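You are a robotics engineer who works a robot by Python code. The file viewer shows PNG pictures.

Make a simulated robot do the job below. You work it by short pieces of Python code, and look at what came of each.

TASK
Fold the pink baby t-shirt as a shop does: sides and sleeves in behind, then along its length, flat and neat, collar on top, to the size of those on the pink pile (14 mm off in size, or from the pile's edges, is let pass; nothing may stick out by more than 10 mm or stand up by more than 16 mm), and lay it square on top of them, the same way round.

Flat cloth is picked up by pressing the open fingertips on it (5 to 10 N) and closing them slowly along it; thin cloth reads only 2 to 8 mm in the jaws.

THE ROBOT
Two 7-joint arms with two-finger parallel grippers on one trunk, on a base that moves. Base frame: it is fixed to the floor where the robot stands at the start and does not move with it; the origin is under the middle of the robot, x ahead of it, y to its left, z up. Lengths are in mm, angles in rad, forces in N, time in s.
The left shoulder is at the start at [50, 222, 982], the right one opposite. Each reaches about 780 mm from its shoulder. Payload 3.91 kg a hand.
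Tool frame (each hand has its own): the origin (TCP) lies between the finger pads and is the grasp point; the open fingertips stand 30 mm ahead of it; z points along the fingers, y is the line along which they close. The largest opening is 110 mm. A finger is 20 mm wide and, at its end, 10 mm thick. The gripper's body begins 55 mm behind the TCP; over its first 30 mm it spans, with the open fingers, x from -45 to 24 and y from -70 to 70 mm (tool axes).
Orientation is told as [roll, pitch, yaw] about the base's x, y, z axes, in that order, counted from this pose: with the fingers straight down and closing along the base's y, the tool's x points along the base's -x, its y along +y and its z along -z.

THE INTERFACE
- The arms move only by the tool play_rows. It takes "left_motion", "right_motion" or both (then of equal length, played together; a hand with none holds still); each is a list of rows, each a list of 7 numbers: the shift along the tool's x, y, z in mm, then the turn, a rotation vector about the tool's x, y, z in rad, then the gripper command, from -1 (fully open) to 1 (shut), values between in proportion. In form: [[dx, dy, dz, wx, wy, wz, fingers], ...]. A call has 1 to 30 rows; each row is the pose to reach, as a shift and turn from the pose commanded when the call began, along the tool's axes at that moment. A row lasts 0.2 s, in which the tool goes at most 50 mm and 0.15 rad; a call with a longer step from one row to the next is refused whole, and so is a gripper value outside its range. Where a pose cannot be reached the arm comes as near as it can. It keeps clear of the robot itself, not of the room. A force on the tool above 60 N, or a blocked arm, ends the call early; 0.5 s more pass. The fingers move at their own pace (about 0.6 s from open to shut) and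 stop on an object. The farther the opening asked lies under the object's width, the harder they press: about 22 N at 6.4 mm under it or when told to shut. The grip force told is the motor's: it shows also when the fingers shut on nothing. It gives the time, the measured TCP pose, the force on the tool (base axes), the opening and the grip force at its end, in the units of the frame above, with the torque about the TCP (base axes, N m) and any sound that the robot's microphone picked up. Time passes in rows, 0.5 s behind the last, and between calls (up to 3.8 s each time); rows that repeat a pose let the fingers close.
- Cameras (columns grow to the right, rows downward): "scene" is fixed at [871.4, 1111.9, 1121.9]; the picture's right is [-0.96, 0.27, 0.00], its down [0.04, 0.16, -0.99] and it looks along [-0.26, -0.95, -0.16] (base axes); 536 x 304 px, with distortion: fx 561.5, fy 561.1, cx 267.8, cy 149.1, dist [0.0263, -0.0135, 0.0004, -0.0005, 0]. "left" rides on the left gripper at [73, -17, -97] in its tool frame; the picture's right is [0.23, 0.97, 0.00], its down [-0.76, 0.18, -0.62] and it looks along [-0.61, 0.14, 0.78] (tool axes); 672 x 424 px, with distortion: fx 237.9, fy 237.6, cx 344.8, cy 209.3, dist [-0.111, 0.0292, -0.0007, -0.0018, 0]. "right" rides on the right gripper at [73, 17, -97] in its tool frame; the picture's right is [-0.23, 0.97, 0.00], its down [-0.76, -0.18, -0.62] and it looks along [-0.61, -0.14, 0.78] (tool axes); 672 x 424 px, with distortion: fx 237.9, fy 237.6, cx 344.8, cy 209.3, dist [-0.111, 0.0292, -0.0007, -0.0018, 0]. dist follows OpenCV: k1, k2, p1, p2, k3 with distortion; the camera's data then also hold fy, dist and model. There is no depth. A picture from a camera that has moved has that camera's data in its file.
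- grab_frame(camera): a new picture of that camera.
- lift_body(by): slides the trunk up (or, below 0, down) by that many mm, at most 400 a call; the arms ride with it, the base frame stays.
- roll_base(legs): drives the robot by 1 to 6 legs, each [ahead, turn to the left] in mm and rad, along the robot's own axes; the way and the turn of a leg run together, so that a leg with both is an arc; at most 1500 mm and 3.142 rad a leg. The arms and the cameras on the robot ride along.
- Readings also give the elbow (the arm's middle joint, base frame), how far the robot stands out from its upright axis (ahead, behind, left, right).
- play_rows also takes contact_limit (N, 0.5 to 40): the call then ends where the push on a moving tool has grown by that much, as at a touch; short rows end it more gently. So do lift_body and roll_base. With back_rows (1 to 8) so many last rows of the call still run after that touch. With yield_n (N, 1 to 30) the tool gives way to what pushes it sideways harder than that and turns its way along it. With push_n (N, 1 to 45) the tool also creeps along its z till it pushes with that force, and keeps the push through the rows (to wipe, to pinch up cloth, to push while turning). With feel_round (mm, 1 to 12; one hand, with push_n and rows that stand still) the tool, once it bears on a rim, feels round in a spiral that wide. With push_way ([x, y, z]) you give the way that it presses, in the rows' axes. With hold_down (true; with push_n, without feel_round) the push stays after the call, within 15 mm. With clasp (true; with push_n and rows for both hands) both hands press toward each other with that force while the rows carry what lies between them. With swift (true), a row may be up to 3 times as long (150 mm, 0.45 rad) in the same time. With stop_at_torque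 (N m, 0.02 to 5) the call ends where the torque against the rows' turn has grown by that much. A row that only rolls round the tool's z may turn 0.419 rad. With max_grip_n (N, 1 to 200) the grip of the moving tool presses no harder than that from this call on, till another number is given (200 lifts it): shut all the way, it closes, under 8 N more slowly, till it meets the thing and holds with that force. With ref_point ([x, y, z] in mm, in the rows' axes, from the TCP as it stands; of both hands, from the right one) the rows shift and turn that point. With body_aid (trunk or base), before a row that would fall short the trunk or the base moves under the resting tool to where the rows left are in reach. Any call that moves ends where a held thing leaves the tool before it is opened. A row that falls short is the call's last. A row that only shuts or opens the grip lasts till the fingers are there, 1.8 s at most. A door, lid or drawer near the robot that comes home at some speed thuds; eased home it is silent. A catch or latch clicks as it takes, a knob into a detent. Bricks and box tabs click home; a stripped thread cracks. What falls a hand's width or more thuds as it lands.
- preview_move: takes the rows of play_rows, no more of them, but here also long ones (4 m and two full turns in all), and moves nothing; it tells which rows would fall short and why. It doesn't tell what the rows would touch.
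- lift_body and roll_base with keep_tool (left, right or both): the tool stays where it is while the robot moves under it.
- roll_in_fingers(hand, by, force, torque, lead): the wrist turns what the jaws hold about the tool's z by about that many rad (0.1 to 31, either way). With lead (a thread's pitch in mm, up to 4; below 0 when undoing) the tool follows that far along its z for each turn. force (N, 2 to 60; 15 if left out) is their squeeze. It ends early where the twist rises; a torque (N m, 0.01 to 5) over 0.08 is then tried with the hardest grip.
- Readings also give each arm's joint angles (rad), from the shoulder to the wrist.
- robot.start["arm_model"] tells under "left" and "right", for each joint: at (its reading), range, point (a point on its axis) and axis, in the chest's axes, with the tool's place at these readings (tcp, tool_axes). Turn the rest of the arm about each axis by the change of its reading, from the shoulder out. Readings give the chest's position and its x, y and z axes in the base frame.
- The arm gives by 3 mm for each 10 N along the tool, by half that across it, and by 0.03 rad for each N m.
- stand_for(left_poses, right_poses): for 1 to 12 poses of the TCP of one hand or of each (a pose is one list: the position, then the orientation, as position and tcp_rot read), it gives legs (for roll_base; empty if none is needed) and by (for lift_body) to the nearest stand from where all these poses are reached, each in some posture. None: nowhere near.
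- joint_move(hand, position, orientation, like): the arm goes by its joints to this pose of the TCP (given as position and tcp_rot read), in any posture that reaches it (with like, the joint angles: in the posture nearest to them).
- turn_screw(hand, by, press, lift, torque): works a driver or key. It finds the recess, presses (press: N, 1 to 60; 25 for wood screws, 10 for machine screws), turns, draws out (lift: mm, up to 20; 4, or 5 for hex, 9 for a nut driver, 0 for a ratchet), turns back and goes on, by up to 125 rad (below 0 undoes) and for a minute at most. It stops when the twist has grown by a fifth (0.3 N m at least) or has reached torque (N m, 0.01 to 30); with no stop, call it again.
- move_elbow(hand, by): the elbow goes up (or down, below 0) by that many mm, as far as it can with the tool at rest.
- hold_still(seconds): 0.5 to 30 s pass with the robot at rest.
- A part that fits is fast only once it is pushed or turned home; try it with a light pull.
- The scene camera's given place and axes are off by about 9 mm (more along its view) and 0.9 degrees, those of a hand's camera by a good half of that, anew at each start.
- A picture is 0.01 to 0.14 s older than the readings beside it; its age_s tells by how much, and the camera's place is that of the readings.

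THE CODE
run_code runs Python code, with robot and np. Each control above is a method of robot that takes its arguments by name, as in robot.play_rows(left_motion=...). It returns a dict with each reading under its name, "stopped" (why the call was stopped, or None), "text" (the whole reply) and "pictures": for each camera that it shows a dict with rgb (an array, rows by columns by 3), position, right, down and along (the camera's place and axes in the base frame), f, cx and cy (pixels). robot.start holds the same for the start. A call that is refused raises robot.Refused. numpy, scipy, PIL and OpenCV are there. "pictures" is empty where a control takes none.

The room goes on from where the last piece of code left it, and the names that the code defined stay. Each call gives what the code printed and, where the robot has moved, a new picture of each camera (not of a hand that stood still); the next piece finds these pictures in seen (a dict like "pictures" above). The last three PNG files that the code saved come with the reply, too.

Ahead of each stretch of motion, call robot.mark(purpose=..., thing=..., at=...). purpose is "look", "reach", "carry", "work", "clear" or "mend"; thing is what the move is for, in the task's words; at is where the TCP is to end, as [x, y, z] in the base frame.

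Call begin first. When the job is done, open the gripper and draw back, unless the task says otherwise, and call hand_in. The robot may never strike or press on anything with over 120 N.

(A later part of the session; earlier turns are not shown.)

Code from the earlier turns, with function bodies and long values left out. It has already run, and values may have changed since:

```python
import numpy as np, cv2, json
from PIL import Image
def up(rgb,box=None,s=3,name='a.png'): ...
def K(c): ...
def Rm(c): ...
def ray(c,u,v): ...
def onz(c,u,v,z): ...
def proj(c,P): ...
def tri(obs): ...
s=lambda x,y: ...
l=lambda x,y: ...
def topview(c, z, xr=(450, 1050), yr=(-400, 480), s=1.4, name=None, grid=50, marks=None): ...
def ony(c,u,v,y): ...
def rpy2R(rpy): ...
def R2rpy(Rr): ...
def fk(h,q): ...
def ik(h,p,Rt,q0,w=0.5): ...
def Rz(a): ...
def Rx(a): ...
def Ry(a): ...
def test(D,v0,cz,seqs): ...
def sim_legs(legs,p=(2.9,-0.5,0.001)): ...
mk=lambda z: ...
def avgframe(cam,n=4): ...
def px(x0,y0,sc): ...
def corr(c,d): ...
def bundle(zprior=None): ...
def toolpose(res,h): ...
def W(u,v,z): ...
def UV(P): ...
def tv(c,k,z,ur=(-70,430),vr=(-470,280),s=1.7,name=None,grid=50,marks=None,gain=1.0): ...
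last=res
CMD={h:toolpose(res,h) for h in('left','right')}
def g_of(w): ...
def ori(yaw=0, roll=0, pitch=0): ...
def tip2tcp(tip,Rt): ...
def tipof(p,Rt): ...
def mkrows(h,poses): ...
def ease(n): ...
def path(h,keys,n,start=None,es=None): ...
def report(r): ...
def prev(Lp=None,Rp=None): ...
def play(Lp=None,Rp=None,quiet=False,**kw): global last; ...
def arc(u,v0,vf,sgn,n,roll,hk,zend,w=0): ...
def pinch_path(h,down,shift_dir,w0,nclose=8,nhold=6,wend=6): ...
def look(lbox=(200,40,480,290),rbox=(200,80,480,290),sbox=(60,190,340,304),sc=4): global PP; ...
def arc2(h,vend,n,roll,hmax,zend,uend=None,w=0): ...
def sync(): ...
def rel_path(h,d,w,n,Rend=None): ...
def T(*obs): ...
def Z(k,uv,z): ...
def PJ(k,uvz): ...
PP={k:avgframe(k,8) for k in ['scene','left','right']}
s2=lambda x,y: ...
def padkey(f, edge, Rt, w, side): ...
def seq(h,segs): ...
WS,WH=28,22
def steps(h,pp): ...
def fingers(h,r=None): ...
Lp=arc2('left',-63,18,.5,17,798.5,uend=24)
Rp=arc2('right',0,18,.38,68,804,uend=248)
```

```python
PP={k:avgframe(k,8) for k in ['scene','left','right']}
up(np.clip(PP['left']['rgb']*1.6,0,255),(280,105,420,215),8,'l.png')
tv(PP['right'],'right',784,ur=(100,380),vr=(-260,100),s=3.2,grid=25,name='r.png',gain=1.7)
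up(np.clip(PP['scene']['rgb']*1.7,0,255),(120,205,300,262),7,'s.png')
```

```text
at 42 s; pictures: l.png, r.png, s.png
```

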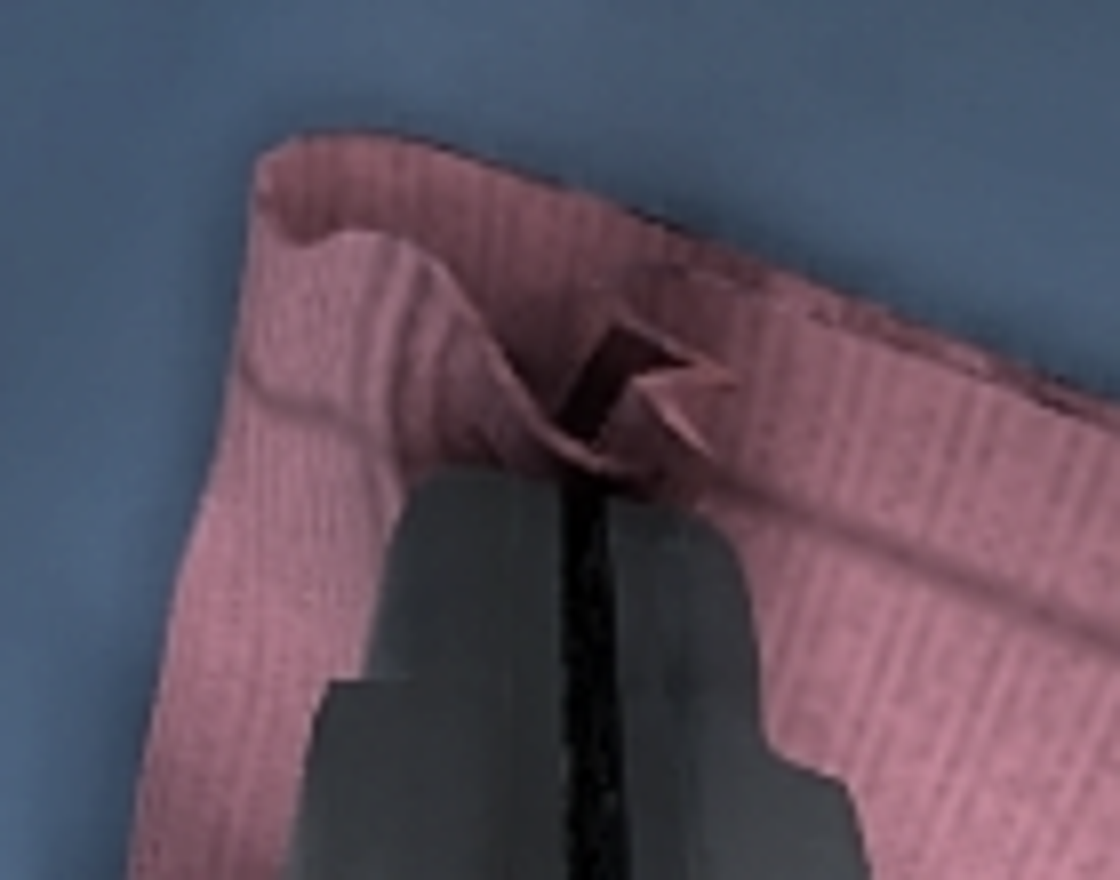

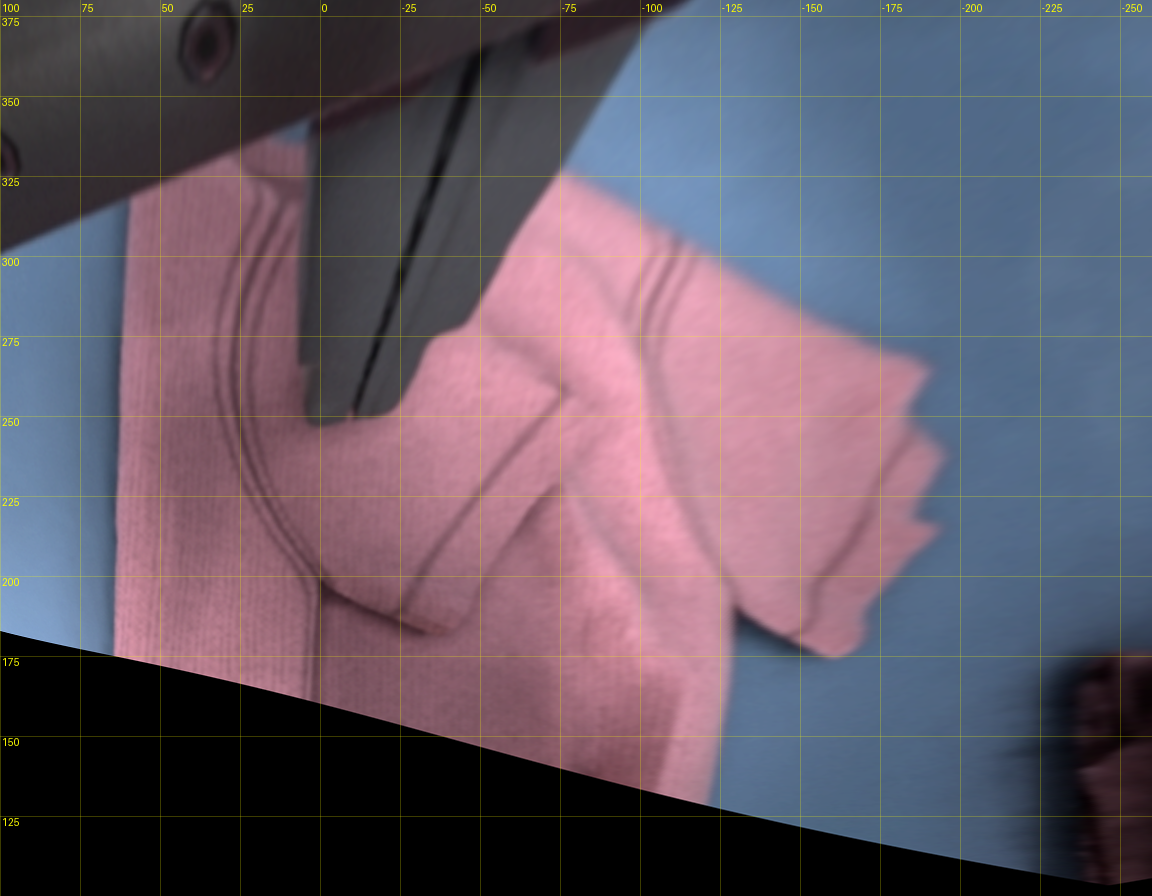

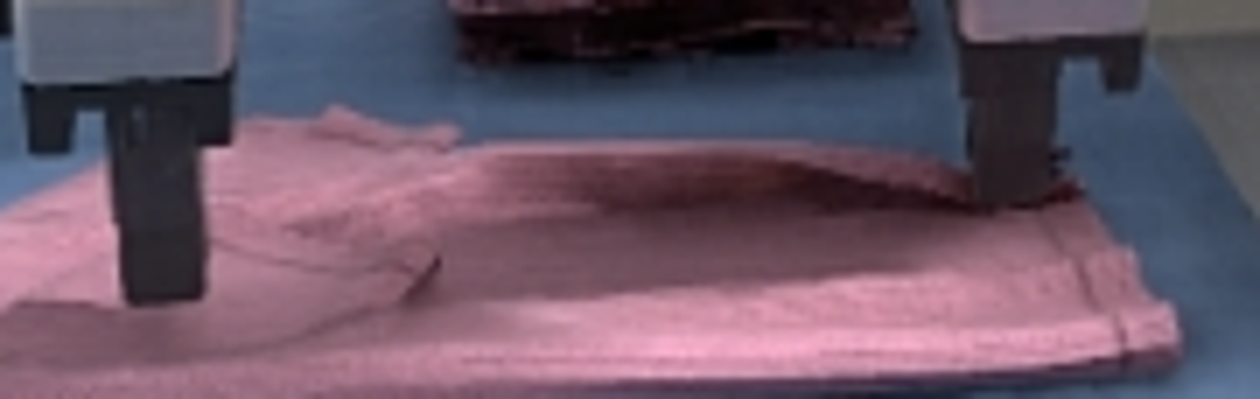

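```python
WS=38
Rp=path('right',[(.4,[248,-70,830],ori(roll=-.22),24),(.8,[244,-148,818],ori(roll=-.03),WS),(1,[243,-156,802],ori(),WS)],11)
print(steps('right',Rp))
robot.mark(purpose='mend',thing='right sleeve of the pink t-shirt, which slipped',at=Rp[-1][0].round().tolist())
r=play(None,Rp)
look(rbox=(230,30,480,260),sc=4.5)
tv(PP['right'],'right',784,ur=(140,380),vr=(-260,60),s=3.6,grid=25,name='l.png',gain=1.8,marks=fingers('right'))
```

```text
(np.float64(33.4), np.float64(0.065))
t 45.0 stopped None
left tip [ 23.9 -61.2 795.7] rpy [-0.496  0.005 -0.001] F [-0.3, -0.7, -0.6] M [0.12, -0.31, 0.09] w 1.6 grip 12.2 q [ 2.18  0.37 -2.06  2.38 -1.5   0.53 -1.21] elbow [  60.  289. 1137.]
right tip [ 241.7 -156.6  801.5] rpy [ 0.     0.003 -0.006] F [-1.6, 0.1, 0.2] M [-0.05, -0.06, 0.08] w 38.4 grip 0.0 q [ 1.85  0.57 -1.83  1.62 -1.34  1.46 -2.12] elbow [  75. -390. 1049.]
chest [361.9, 159.2, 982.1] ["right joints allow a turn about the tool's z of: [5.411, -0.873]"]
at 45 s; pictures: scene, right, r.png, s.png, l.png
```

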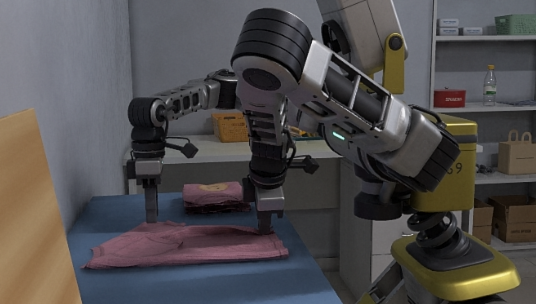

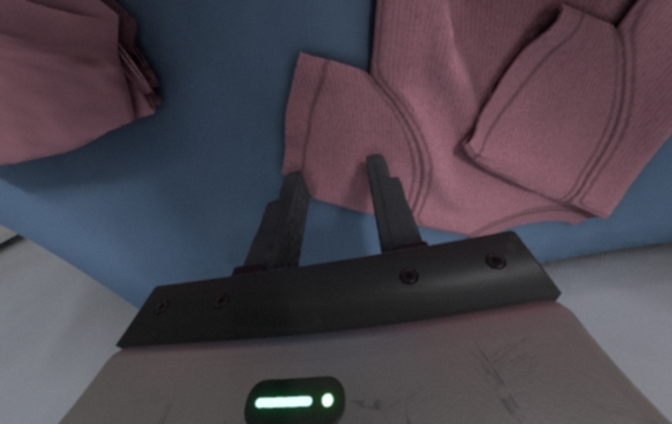

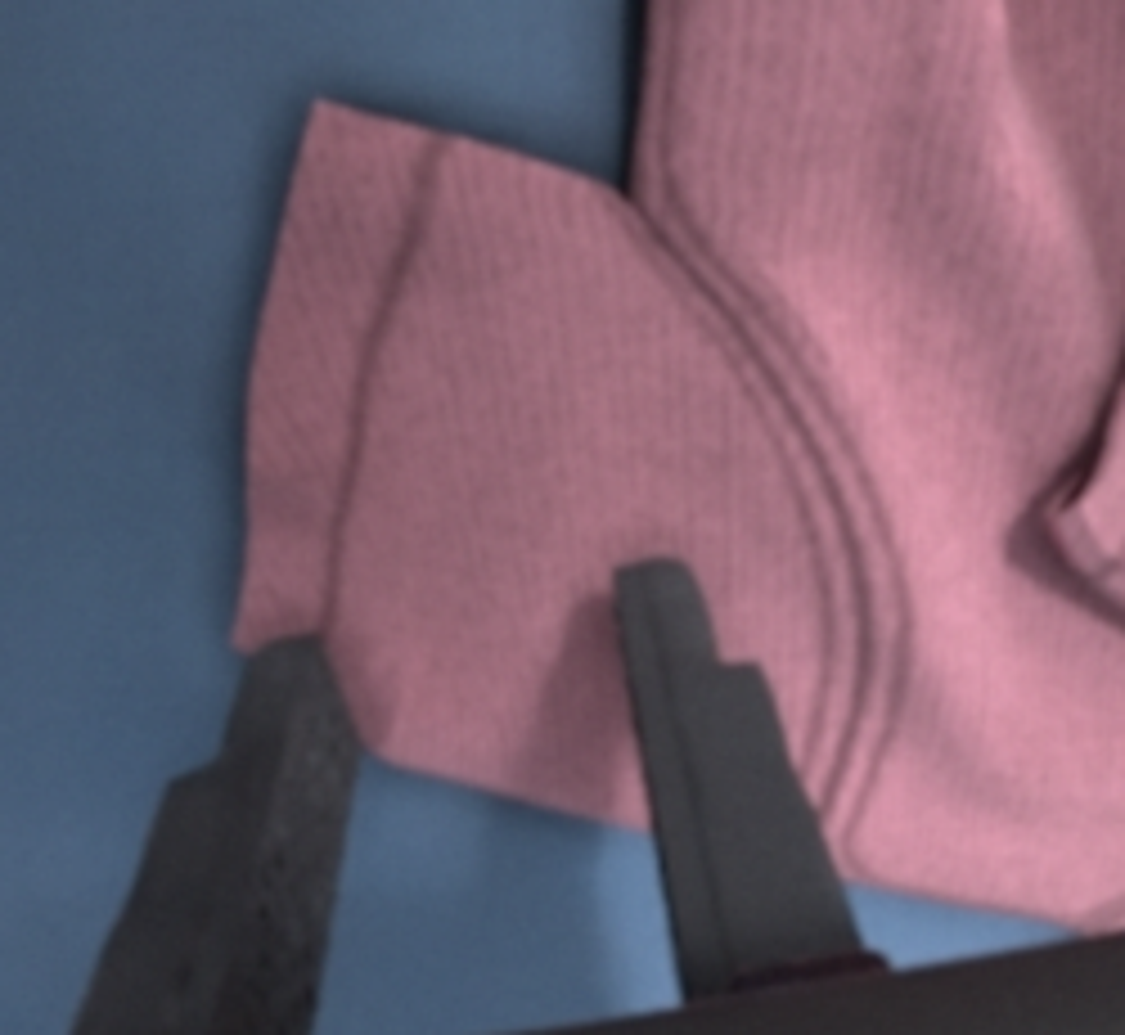

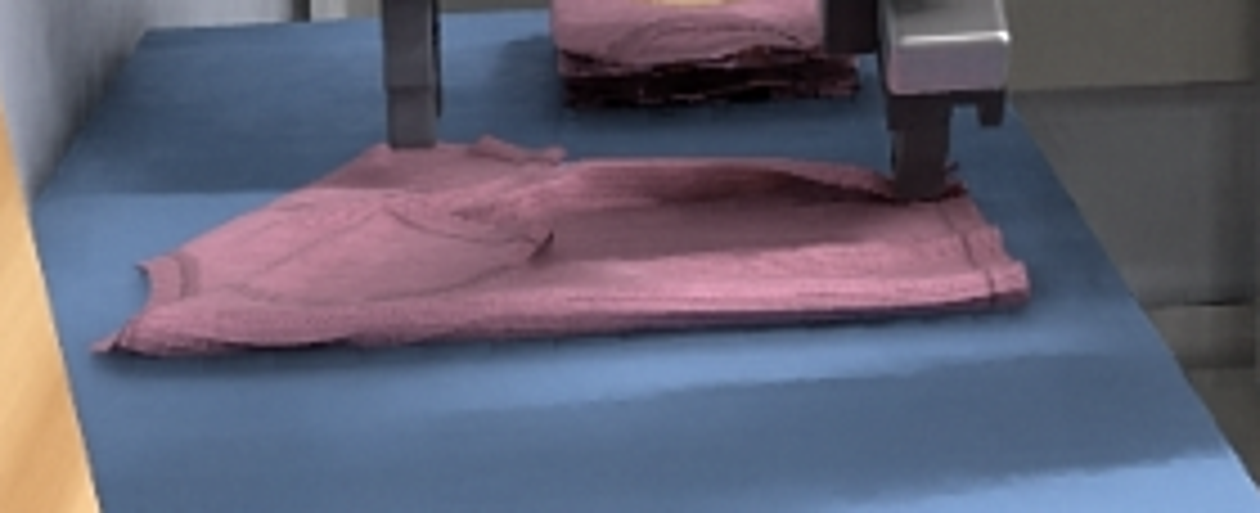

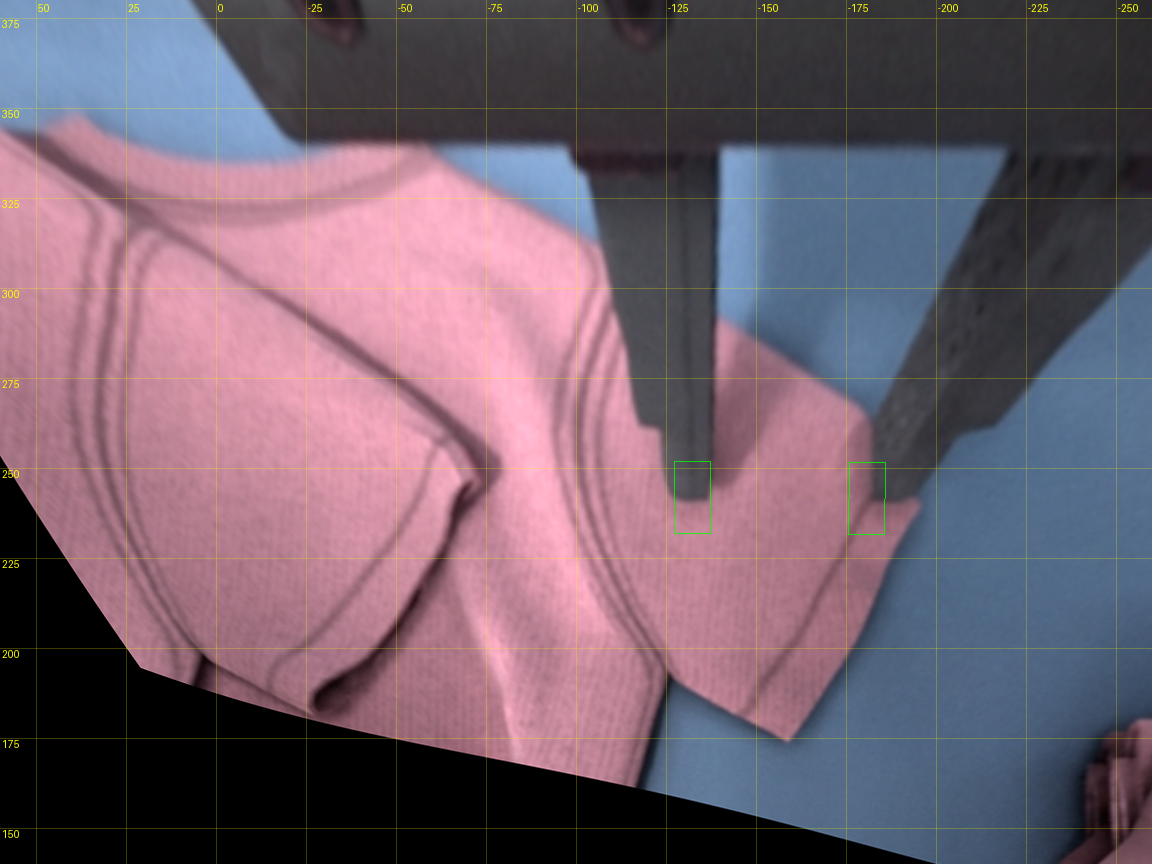

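```python
def pinch2(h,tip,shift_dir,w0,nclose=12,nhold=4,ndown=4,frac=0.85,Rt=None):
    Rt=CMD[h][1] if Rt is None else Rt
    out=path(h,[(1,np.array(tip,float),Rt,w0)],ndown);out+=[out[-1]]*nhold
    for i in range(1,nclose+1):
        w=w0*(1-i/nclose); sh=frac*(w0-max(w,3))/2
        out.append((tip2tcp(np.array(tip)+sh*np.array(shift_dir,float),Rt),Rt,w))
    return out+[out[-1]]*3
Rp=pinch2('right',[242,-154,786],[0,1,0],WS,Rt=ori())
robot.mark(purpose='mend',thing='right sleeve of the pink t-shirt, which slipped',at=Rp[-1][0].round().tolist())
r=play(None,Rp,push_n=9)
look(rbox=(250,40,450,240),sc=5)
```

```text
t 54.6 stopped None
left tip [ 23.9 -61.3 795.5] rpy [-0.497  0.005 -0.001] F [-0.4, 0.1, -1.3] M [-0.04, -0.31, 0.11] w 1.6 grip 12.4 q [ 2.18  0.37 -2.07  2.38 -1.5   0.53 -1.21] elbow [  60.  289. 1137.]
right tip [ 241.3 -139.8  782.2] rpy [ 0.002 -0.005 -0.004] F [-2.3, -1.1, 8.2] M [-0.1, 0.03, -0.01] w 4.5 grip 5.8 q [ 1.81  0.53 -1.83  1.62 -1.38  1.42 -2.08] elbow [  83. -379. 1039.]
chest [361.4, 159.3, 982.1] ["right joints allow a turn about the tool's z of: [5.411, -0.873]"]
at 55 s; pictures: scene, right, l.png, r.png, s.png
```

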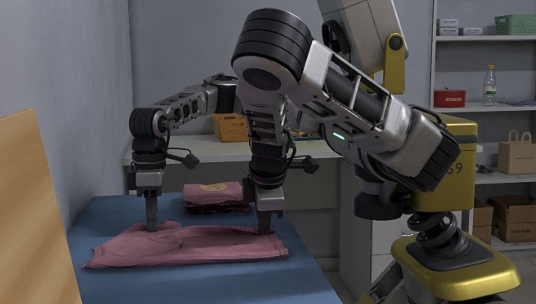

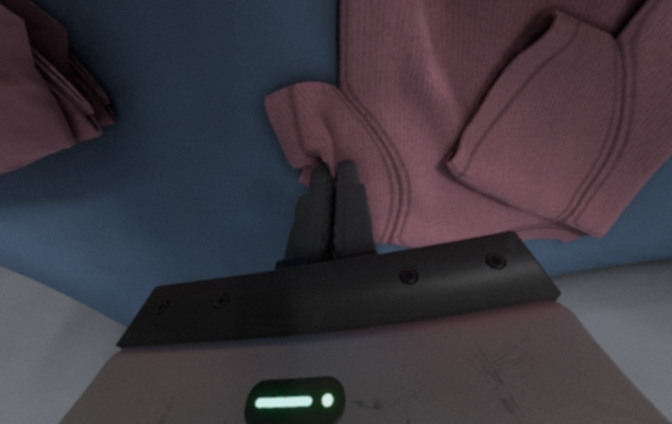

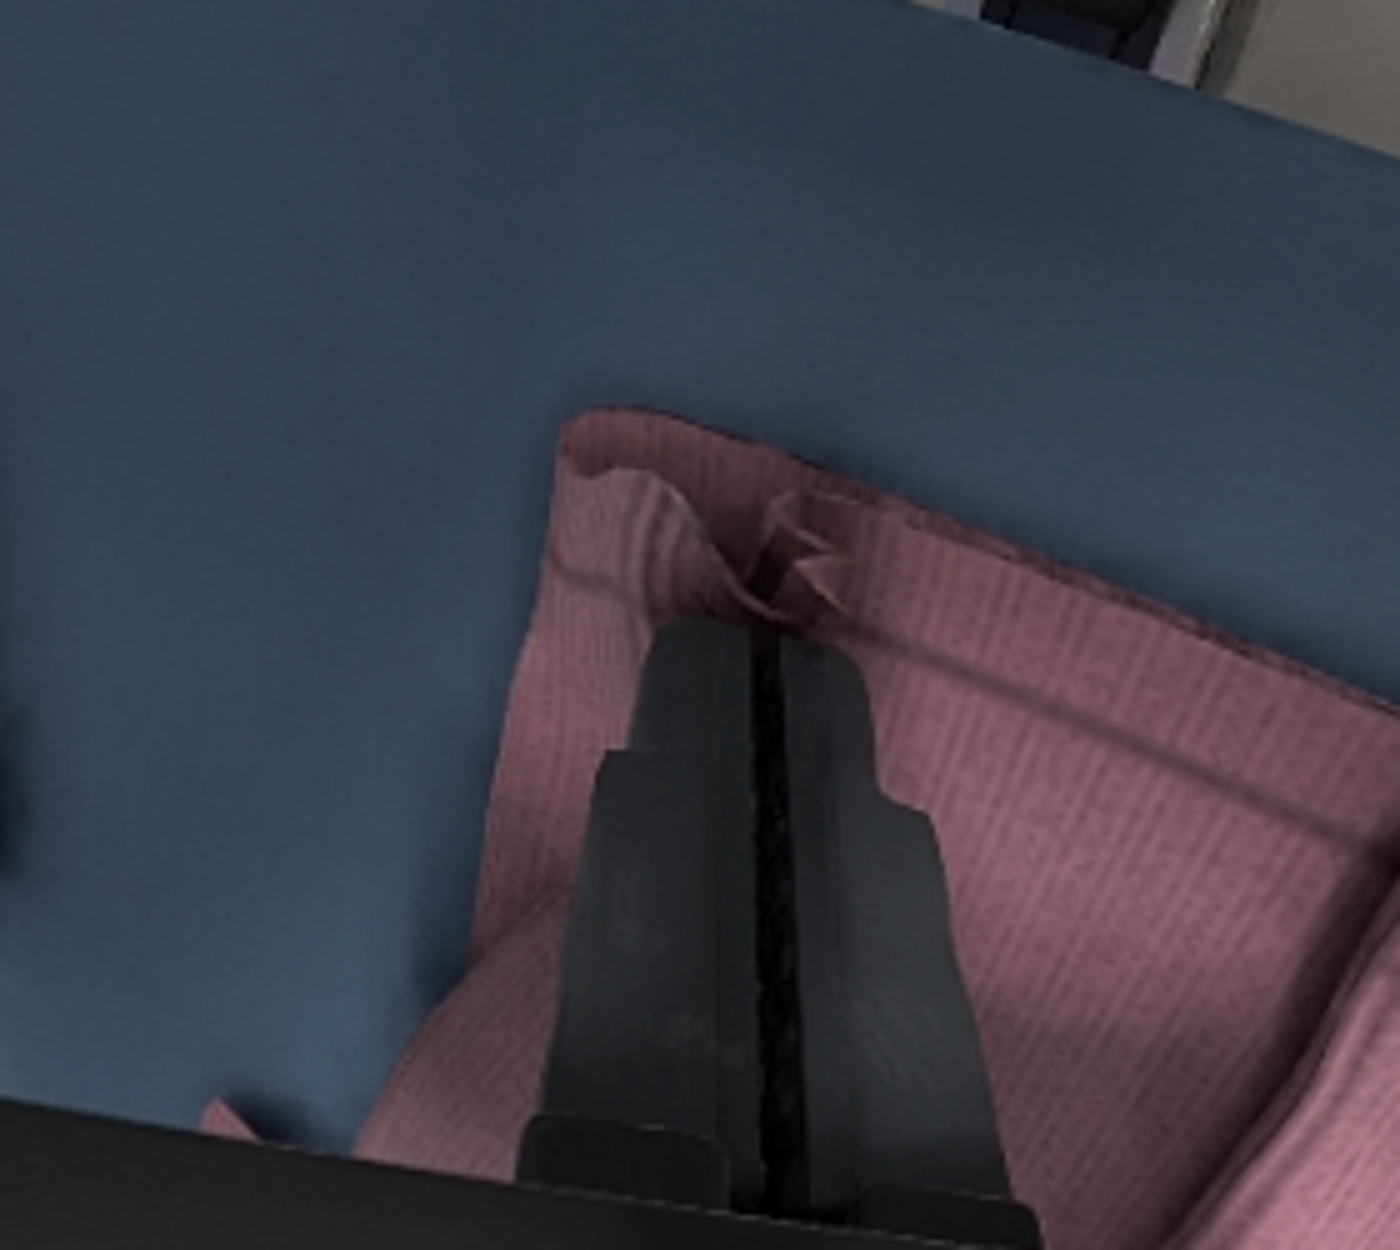

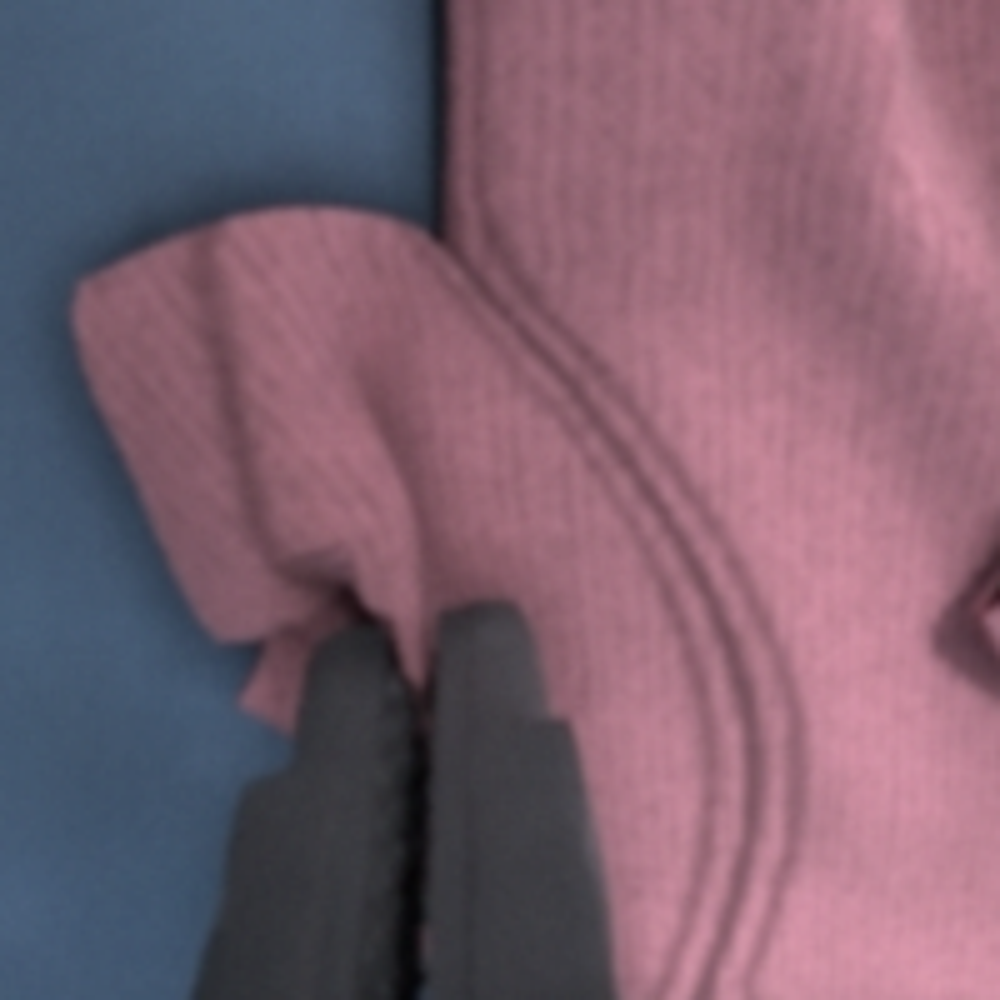

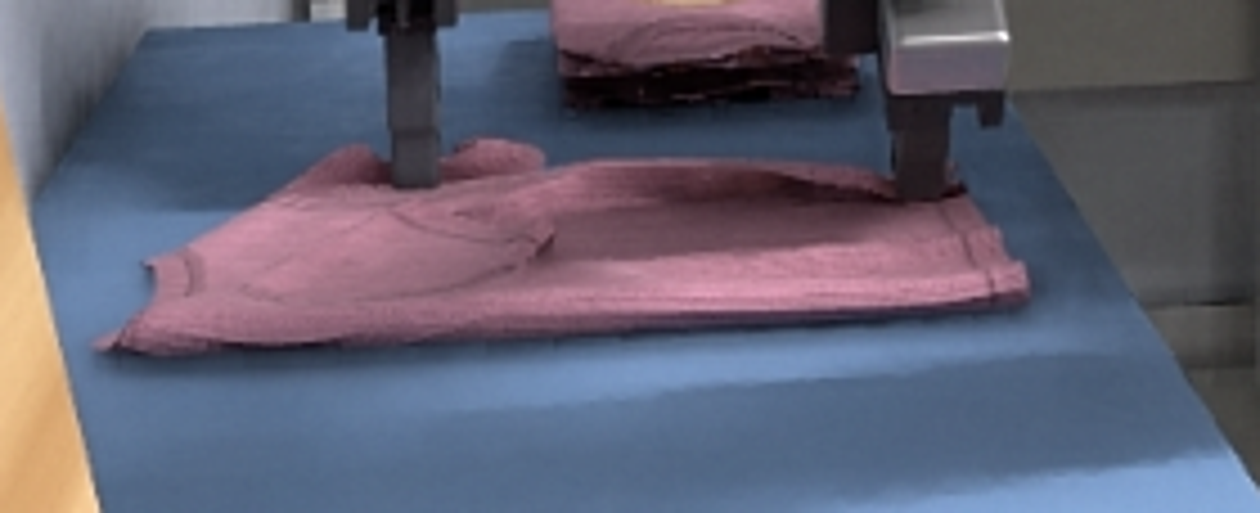

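```python
n=18
Rp=arc2('right',-33,n,.38,44,806,uend=249)
t0=tipof(*CMD['left'])
Lp=path('left',[(.35,t0+[0,2,3],CMD['left'][1],0),(.7,t0+[0,16,7],CMD['left'][1],0),(1,[24,-36,797],CMD['left'][1],0)],n)
robot.mark(purpose='work',thing='fold the right side and sleeve of the pink t-shirt in',at=Rp[-1][0].round().tolist())
r=play(Lp,Rp);sync()
look()
tv(PP['right'],'right',789,ur=(100,380),vr=(-140,120),s=3.5,grid=25,name='r.png',gain=1.6)
tv(PP['left'],'left',788,ur=(-30,140),vr=(-140,120),s=4,grid=25,name='l.png',gain=1.5)
```

```text
t 58.6 stopped None
left tip [ 24.4 -36.3 796.4] rpy [-0.497  0.007  0.001] F [-1.3, -1.6, -1.8] M [0.05, -0.41, 0.15] w 1.6 grip 11.8 q [ 2.18  0.48 -2.09  2.43 -1.48  0.56 -1.29] elbow [  50.  319. 1131.]
right tip [249.1 -32.5 801. ] rpy [-0.38   0.004 -0.003] F [-1.1, 1.1, -0.3] M [0.04, -0.26, 0.17] w 4.3 grip 5.2 q [ 1.82 -0.09 -1.88  1.1  -1.35  1.74 -2.02] elbow [ 109. -199. 1048.]
chest [361.9, 159.3, 982.1] ["left joints allow a turn about the tool's z of: [1.745, -6.283]", "right joints allow a turn about the tool's z of: [5.236, -0.873]"]
at 65 s; pictures: scene, right, left, s.png, r.png, l.png
```

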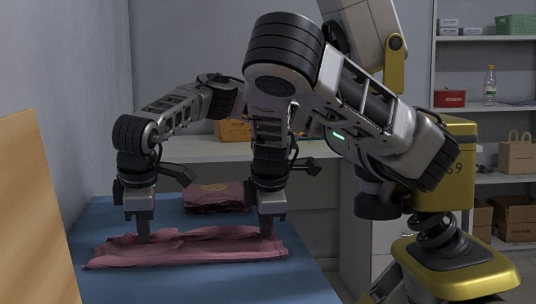

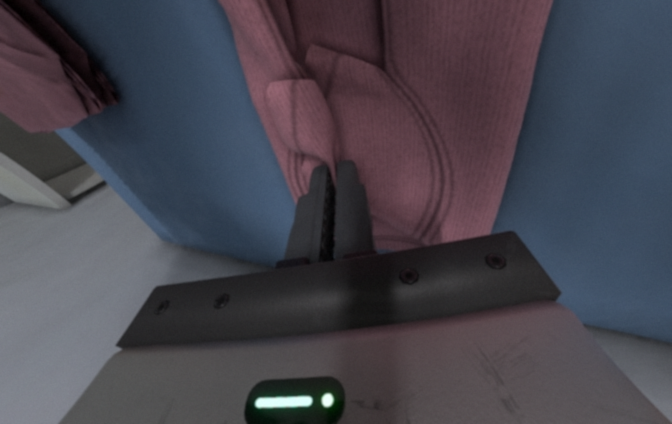

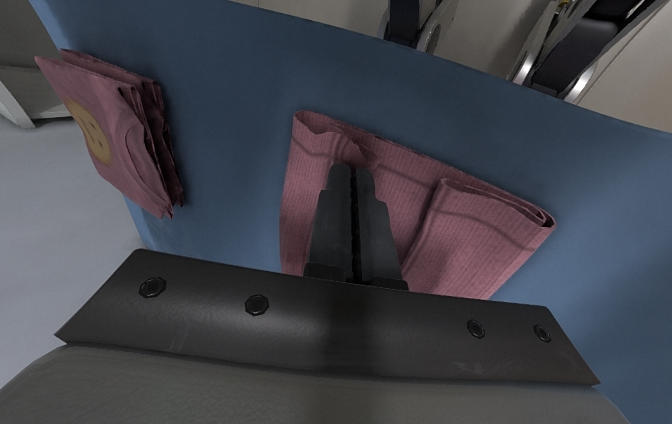

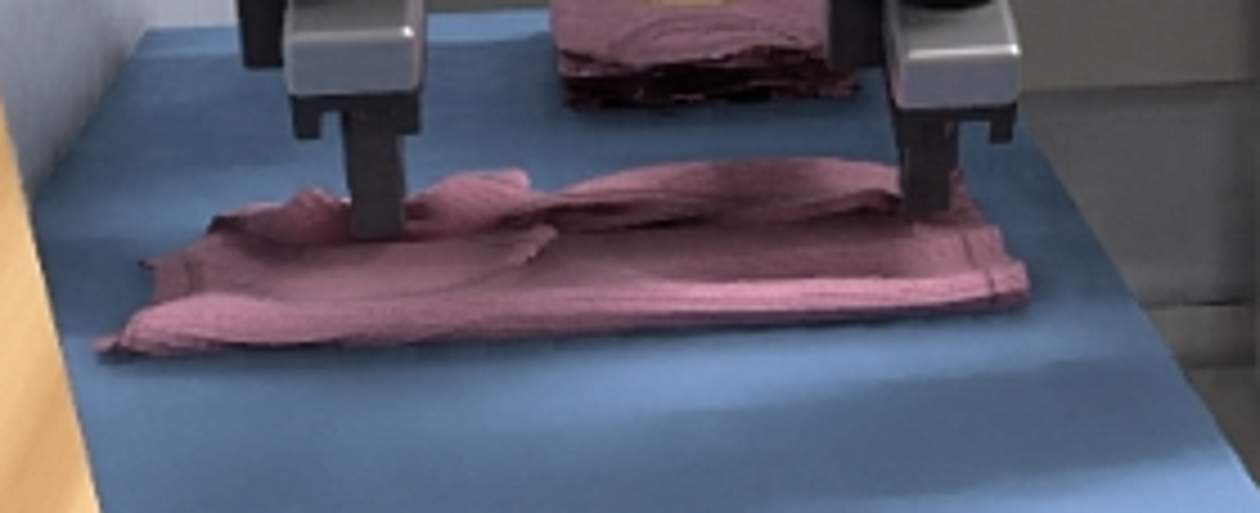

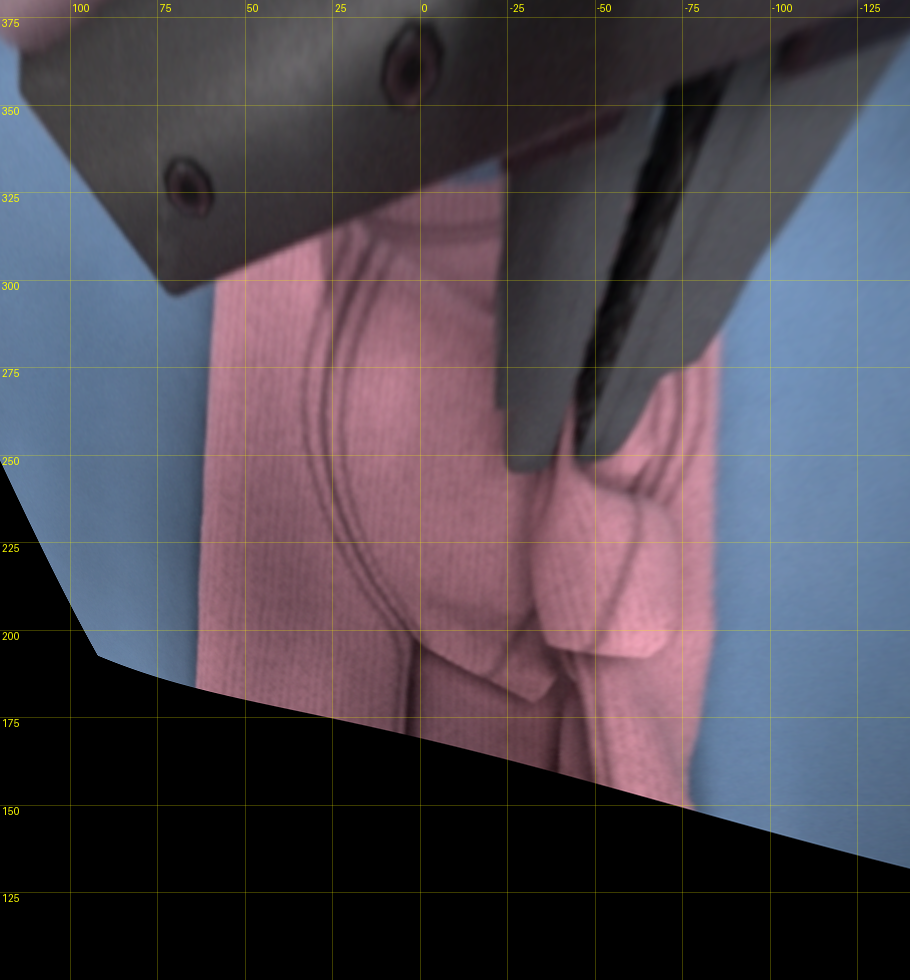

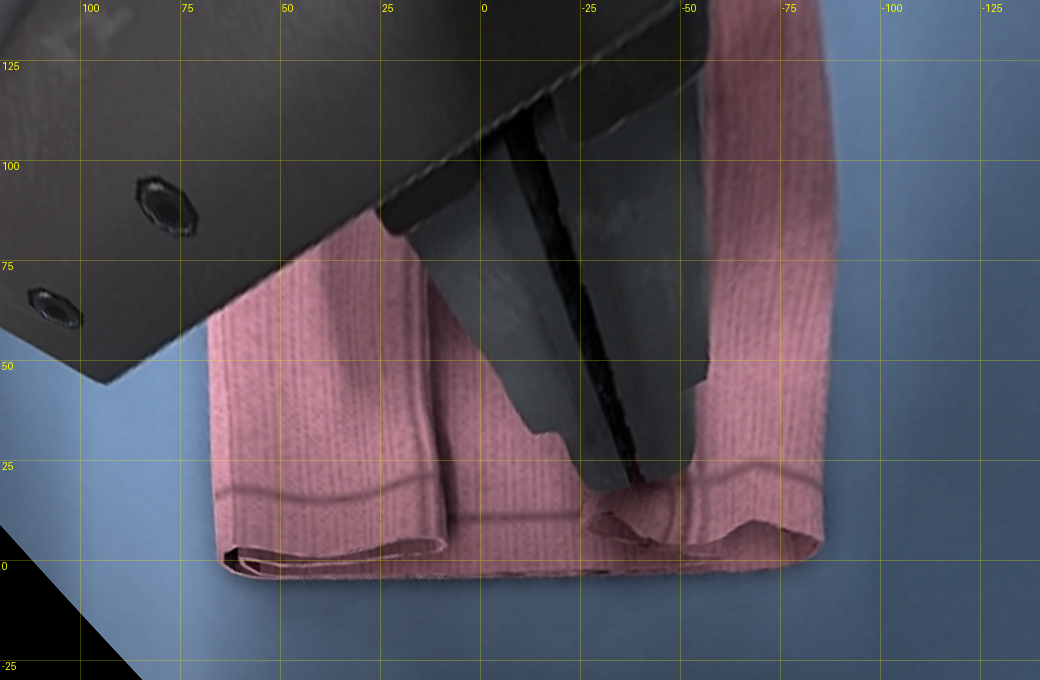

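```python
Lp=rel_path('left',[0,8,6],22,6,Rend=ori(roll=-.35));Rp=rel_path('right',[0,10,10],30,6,Rend=ori(roll=-.25))
robot.mark(purpose='clear',thing='right side and sleeve of the pink t-shirt',at=Rp[-1][0].round().tolist())
r=play(Lp,Rp)
PP={k:avgframe(k,8) for k in ['scene','left','right']}
up(np.clip(PP['left']['rgb']*1.5,0,255),(260,90,460,290),5,'l.png');up(np.clip(PP['right']['rgb']*1.6,0,255),(210,0,450,260),4.5,'r.png')
a=Image.fromarray(np.clip(PP['scene']['rgb']*1.7,0,255).astype(np.uint8))
I=Image.new('RGB',(1200,1140));I.paste(a.crop((75,216,195,272)).resize((1200,560),Image.BICUBIC),(0,0));I.paste(a.crop((180,214,300,270)).resize((1200,560),Image.BICUBIC),(0,580));I.save('s.png')
```

```text
t 67.2 stopped None
left tip [ 24.2 -28.3 802.7] rpy [-0.351 -0.002 -0.001] F [0.1, 0.7, -0.5] M [-0.09, -0.19, -0.01] w 20.3 grip 0.1 q [ 2.25  0.4  -2.04  2.38 -1.3   0.69 -1.35] elbow [  45.  298. 1150.]
right tip [249.5 -22.6 811.5] rpy [-0.251  0.005  0.001] F [-1.1, -0.4, -1.2] M [-0.01, -0.21, -0.07] w 28.3 grip 0.0 q [ 1.83 -0.03 -1.82  1.15 -1.33  1.68 -2.02] elbow [ 111. -219. 1053.]
chest [361.9, 159.3, 981.3] ["left joints allow a turn about the tool's z of: [1.745, -6.283]", "right joints allow a turn about the tool's z of: [5.236, -0.873]"]
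at 67 s; pictures: scene, right, left, l.png, r.png, s.png
```

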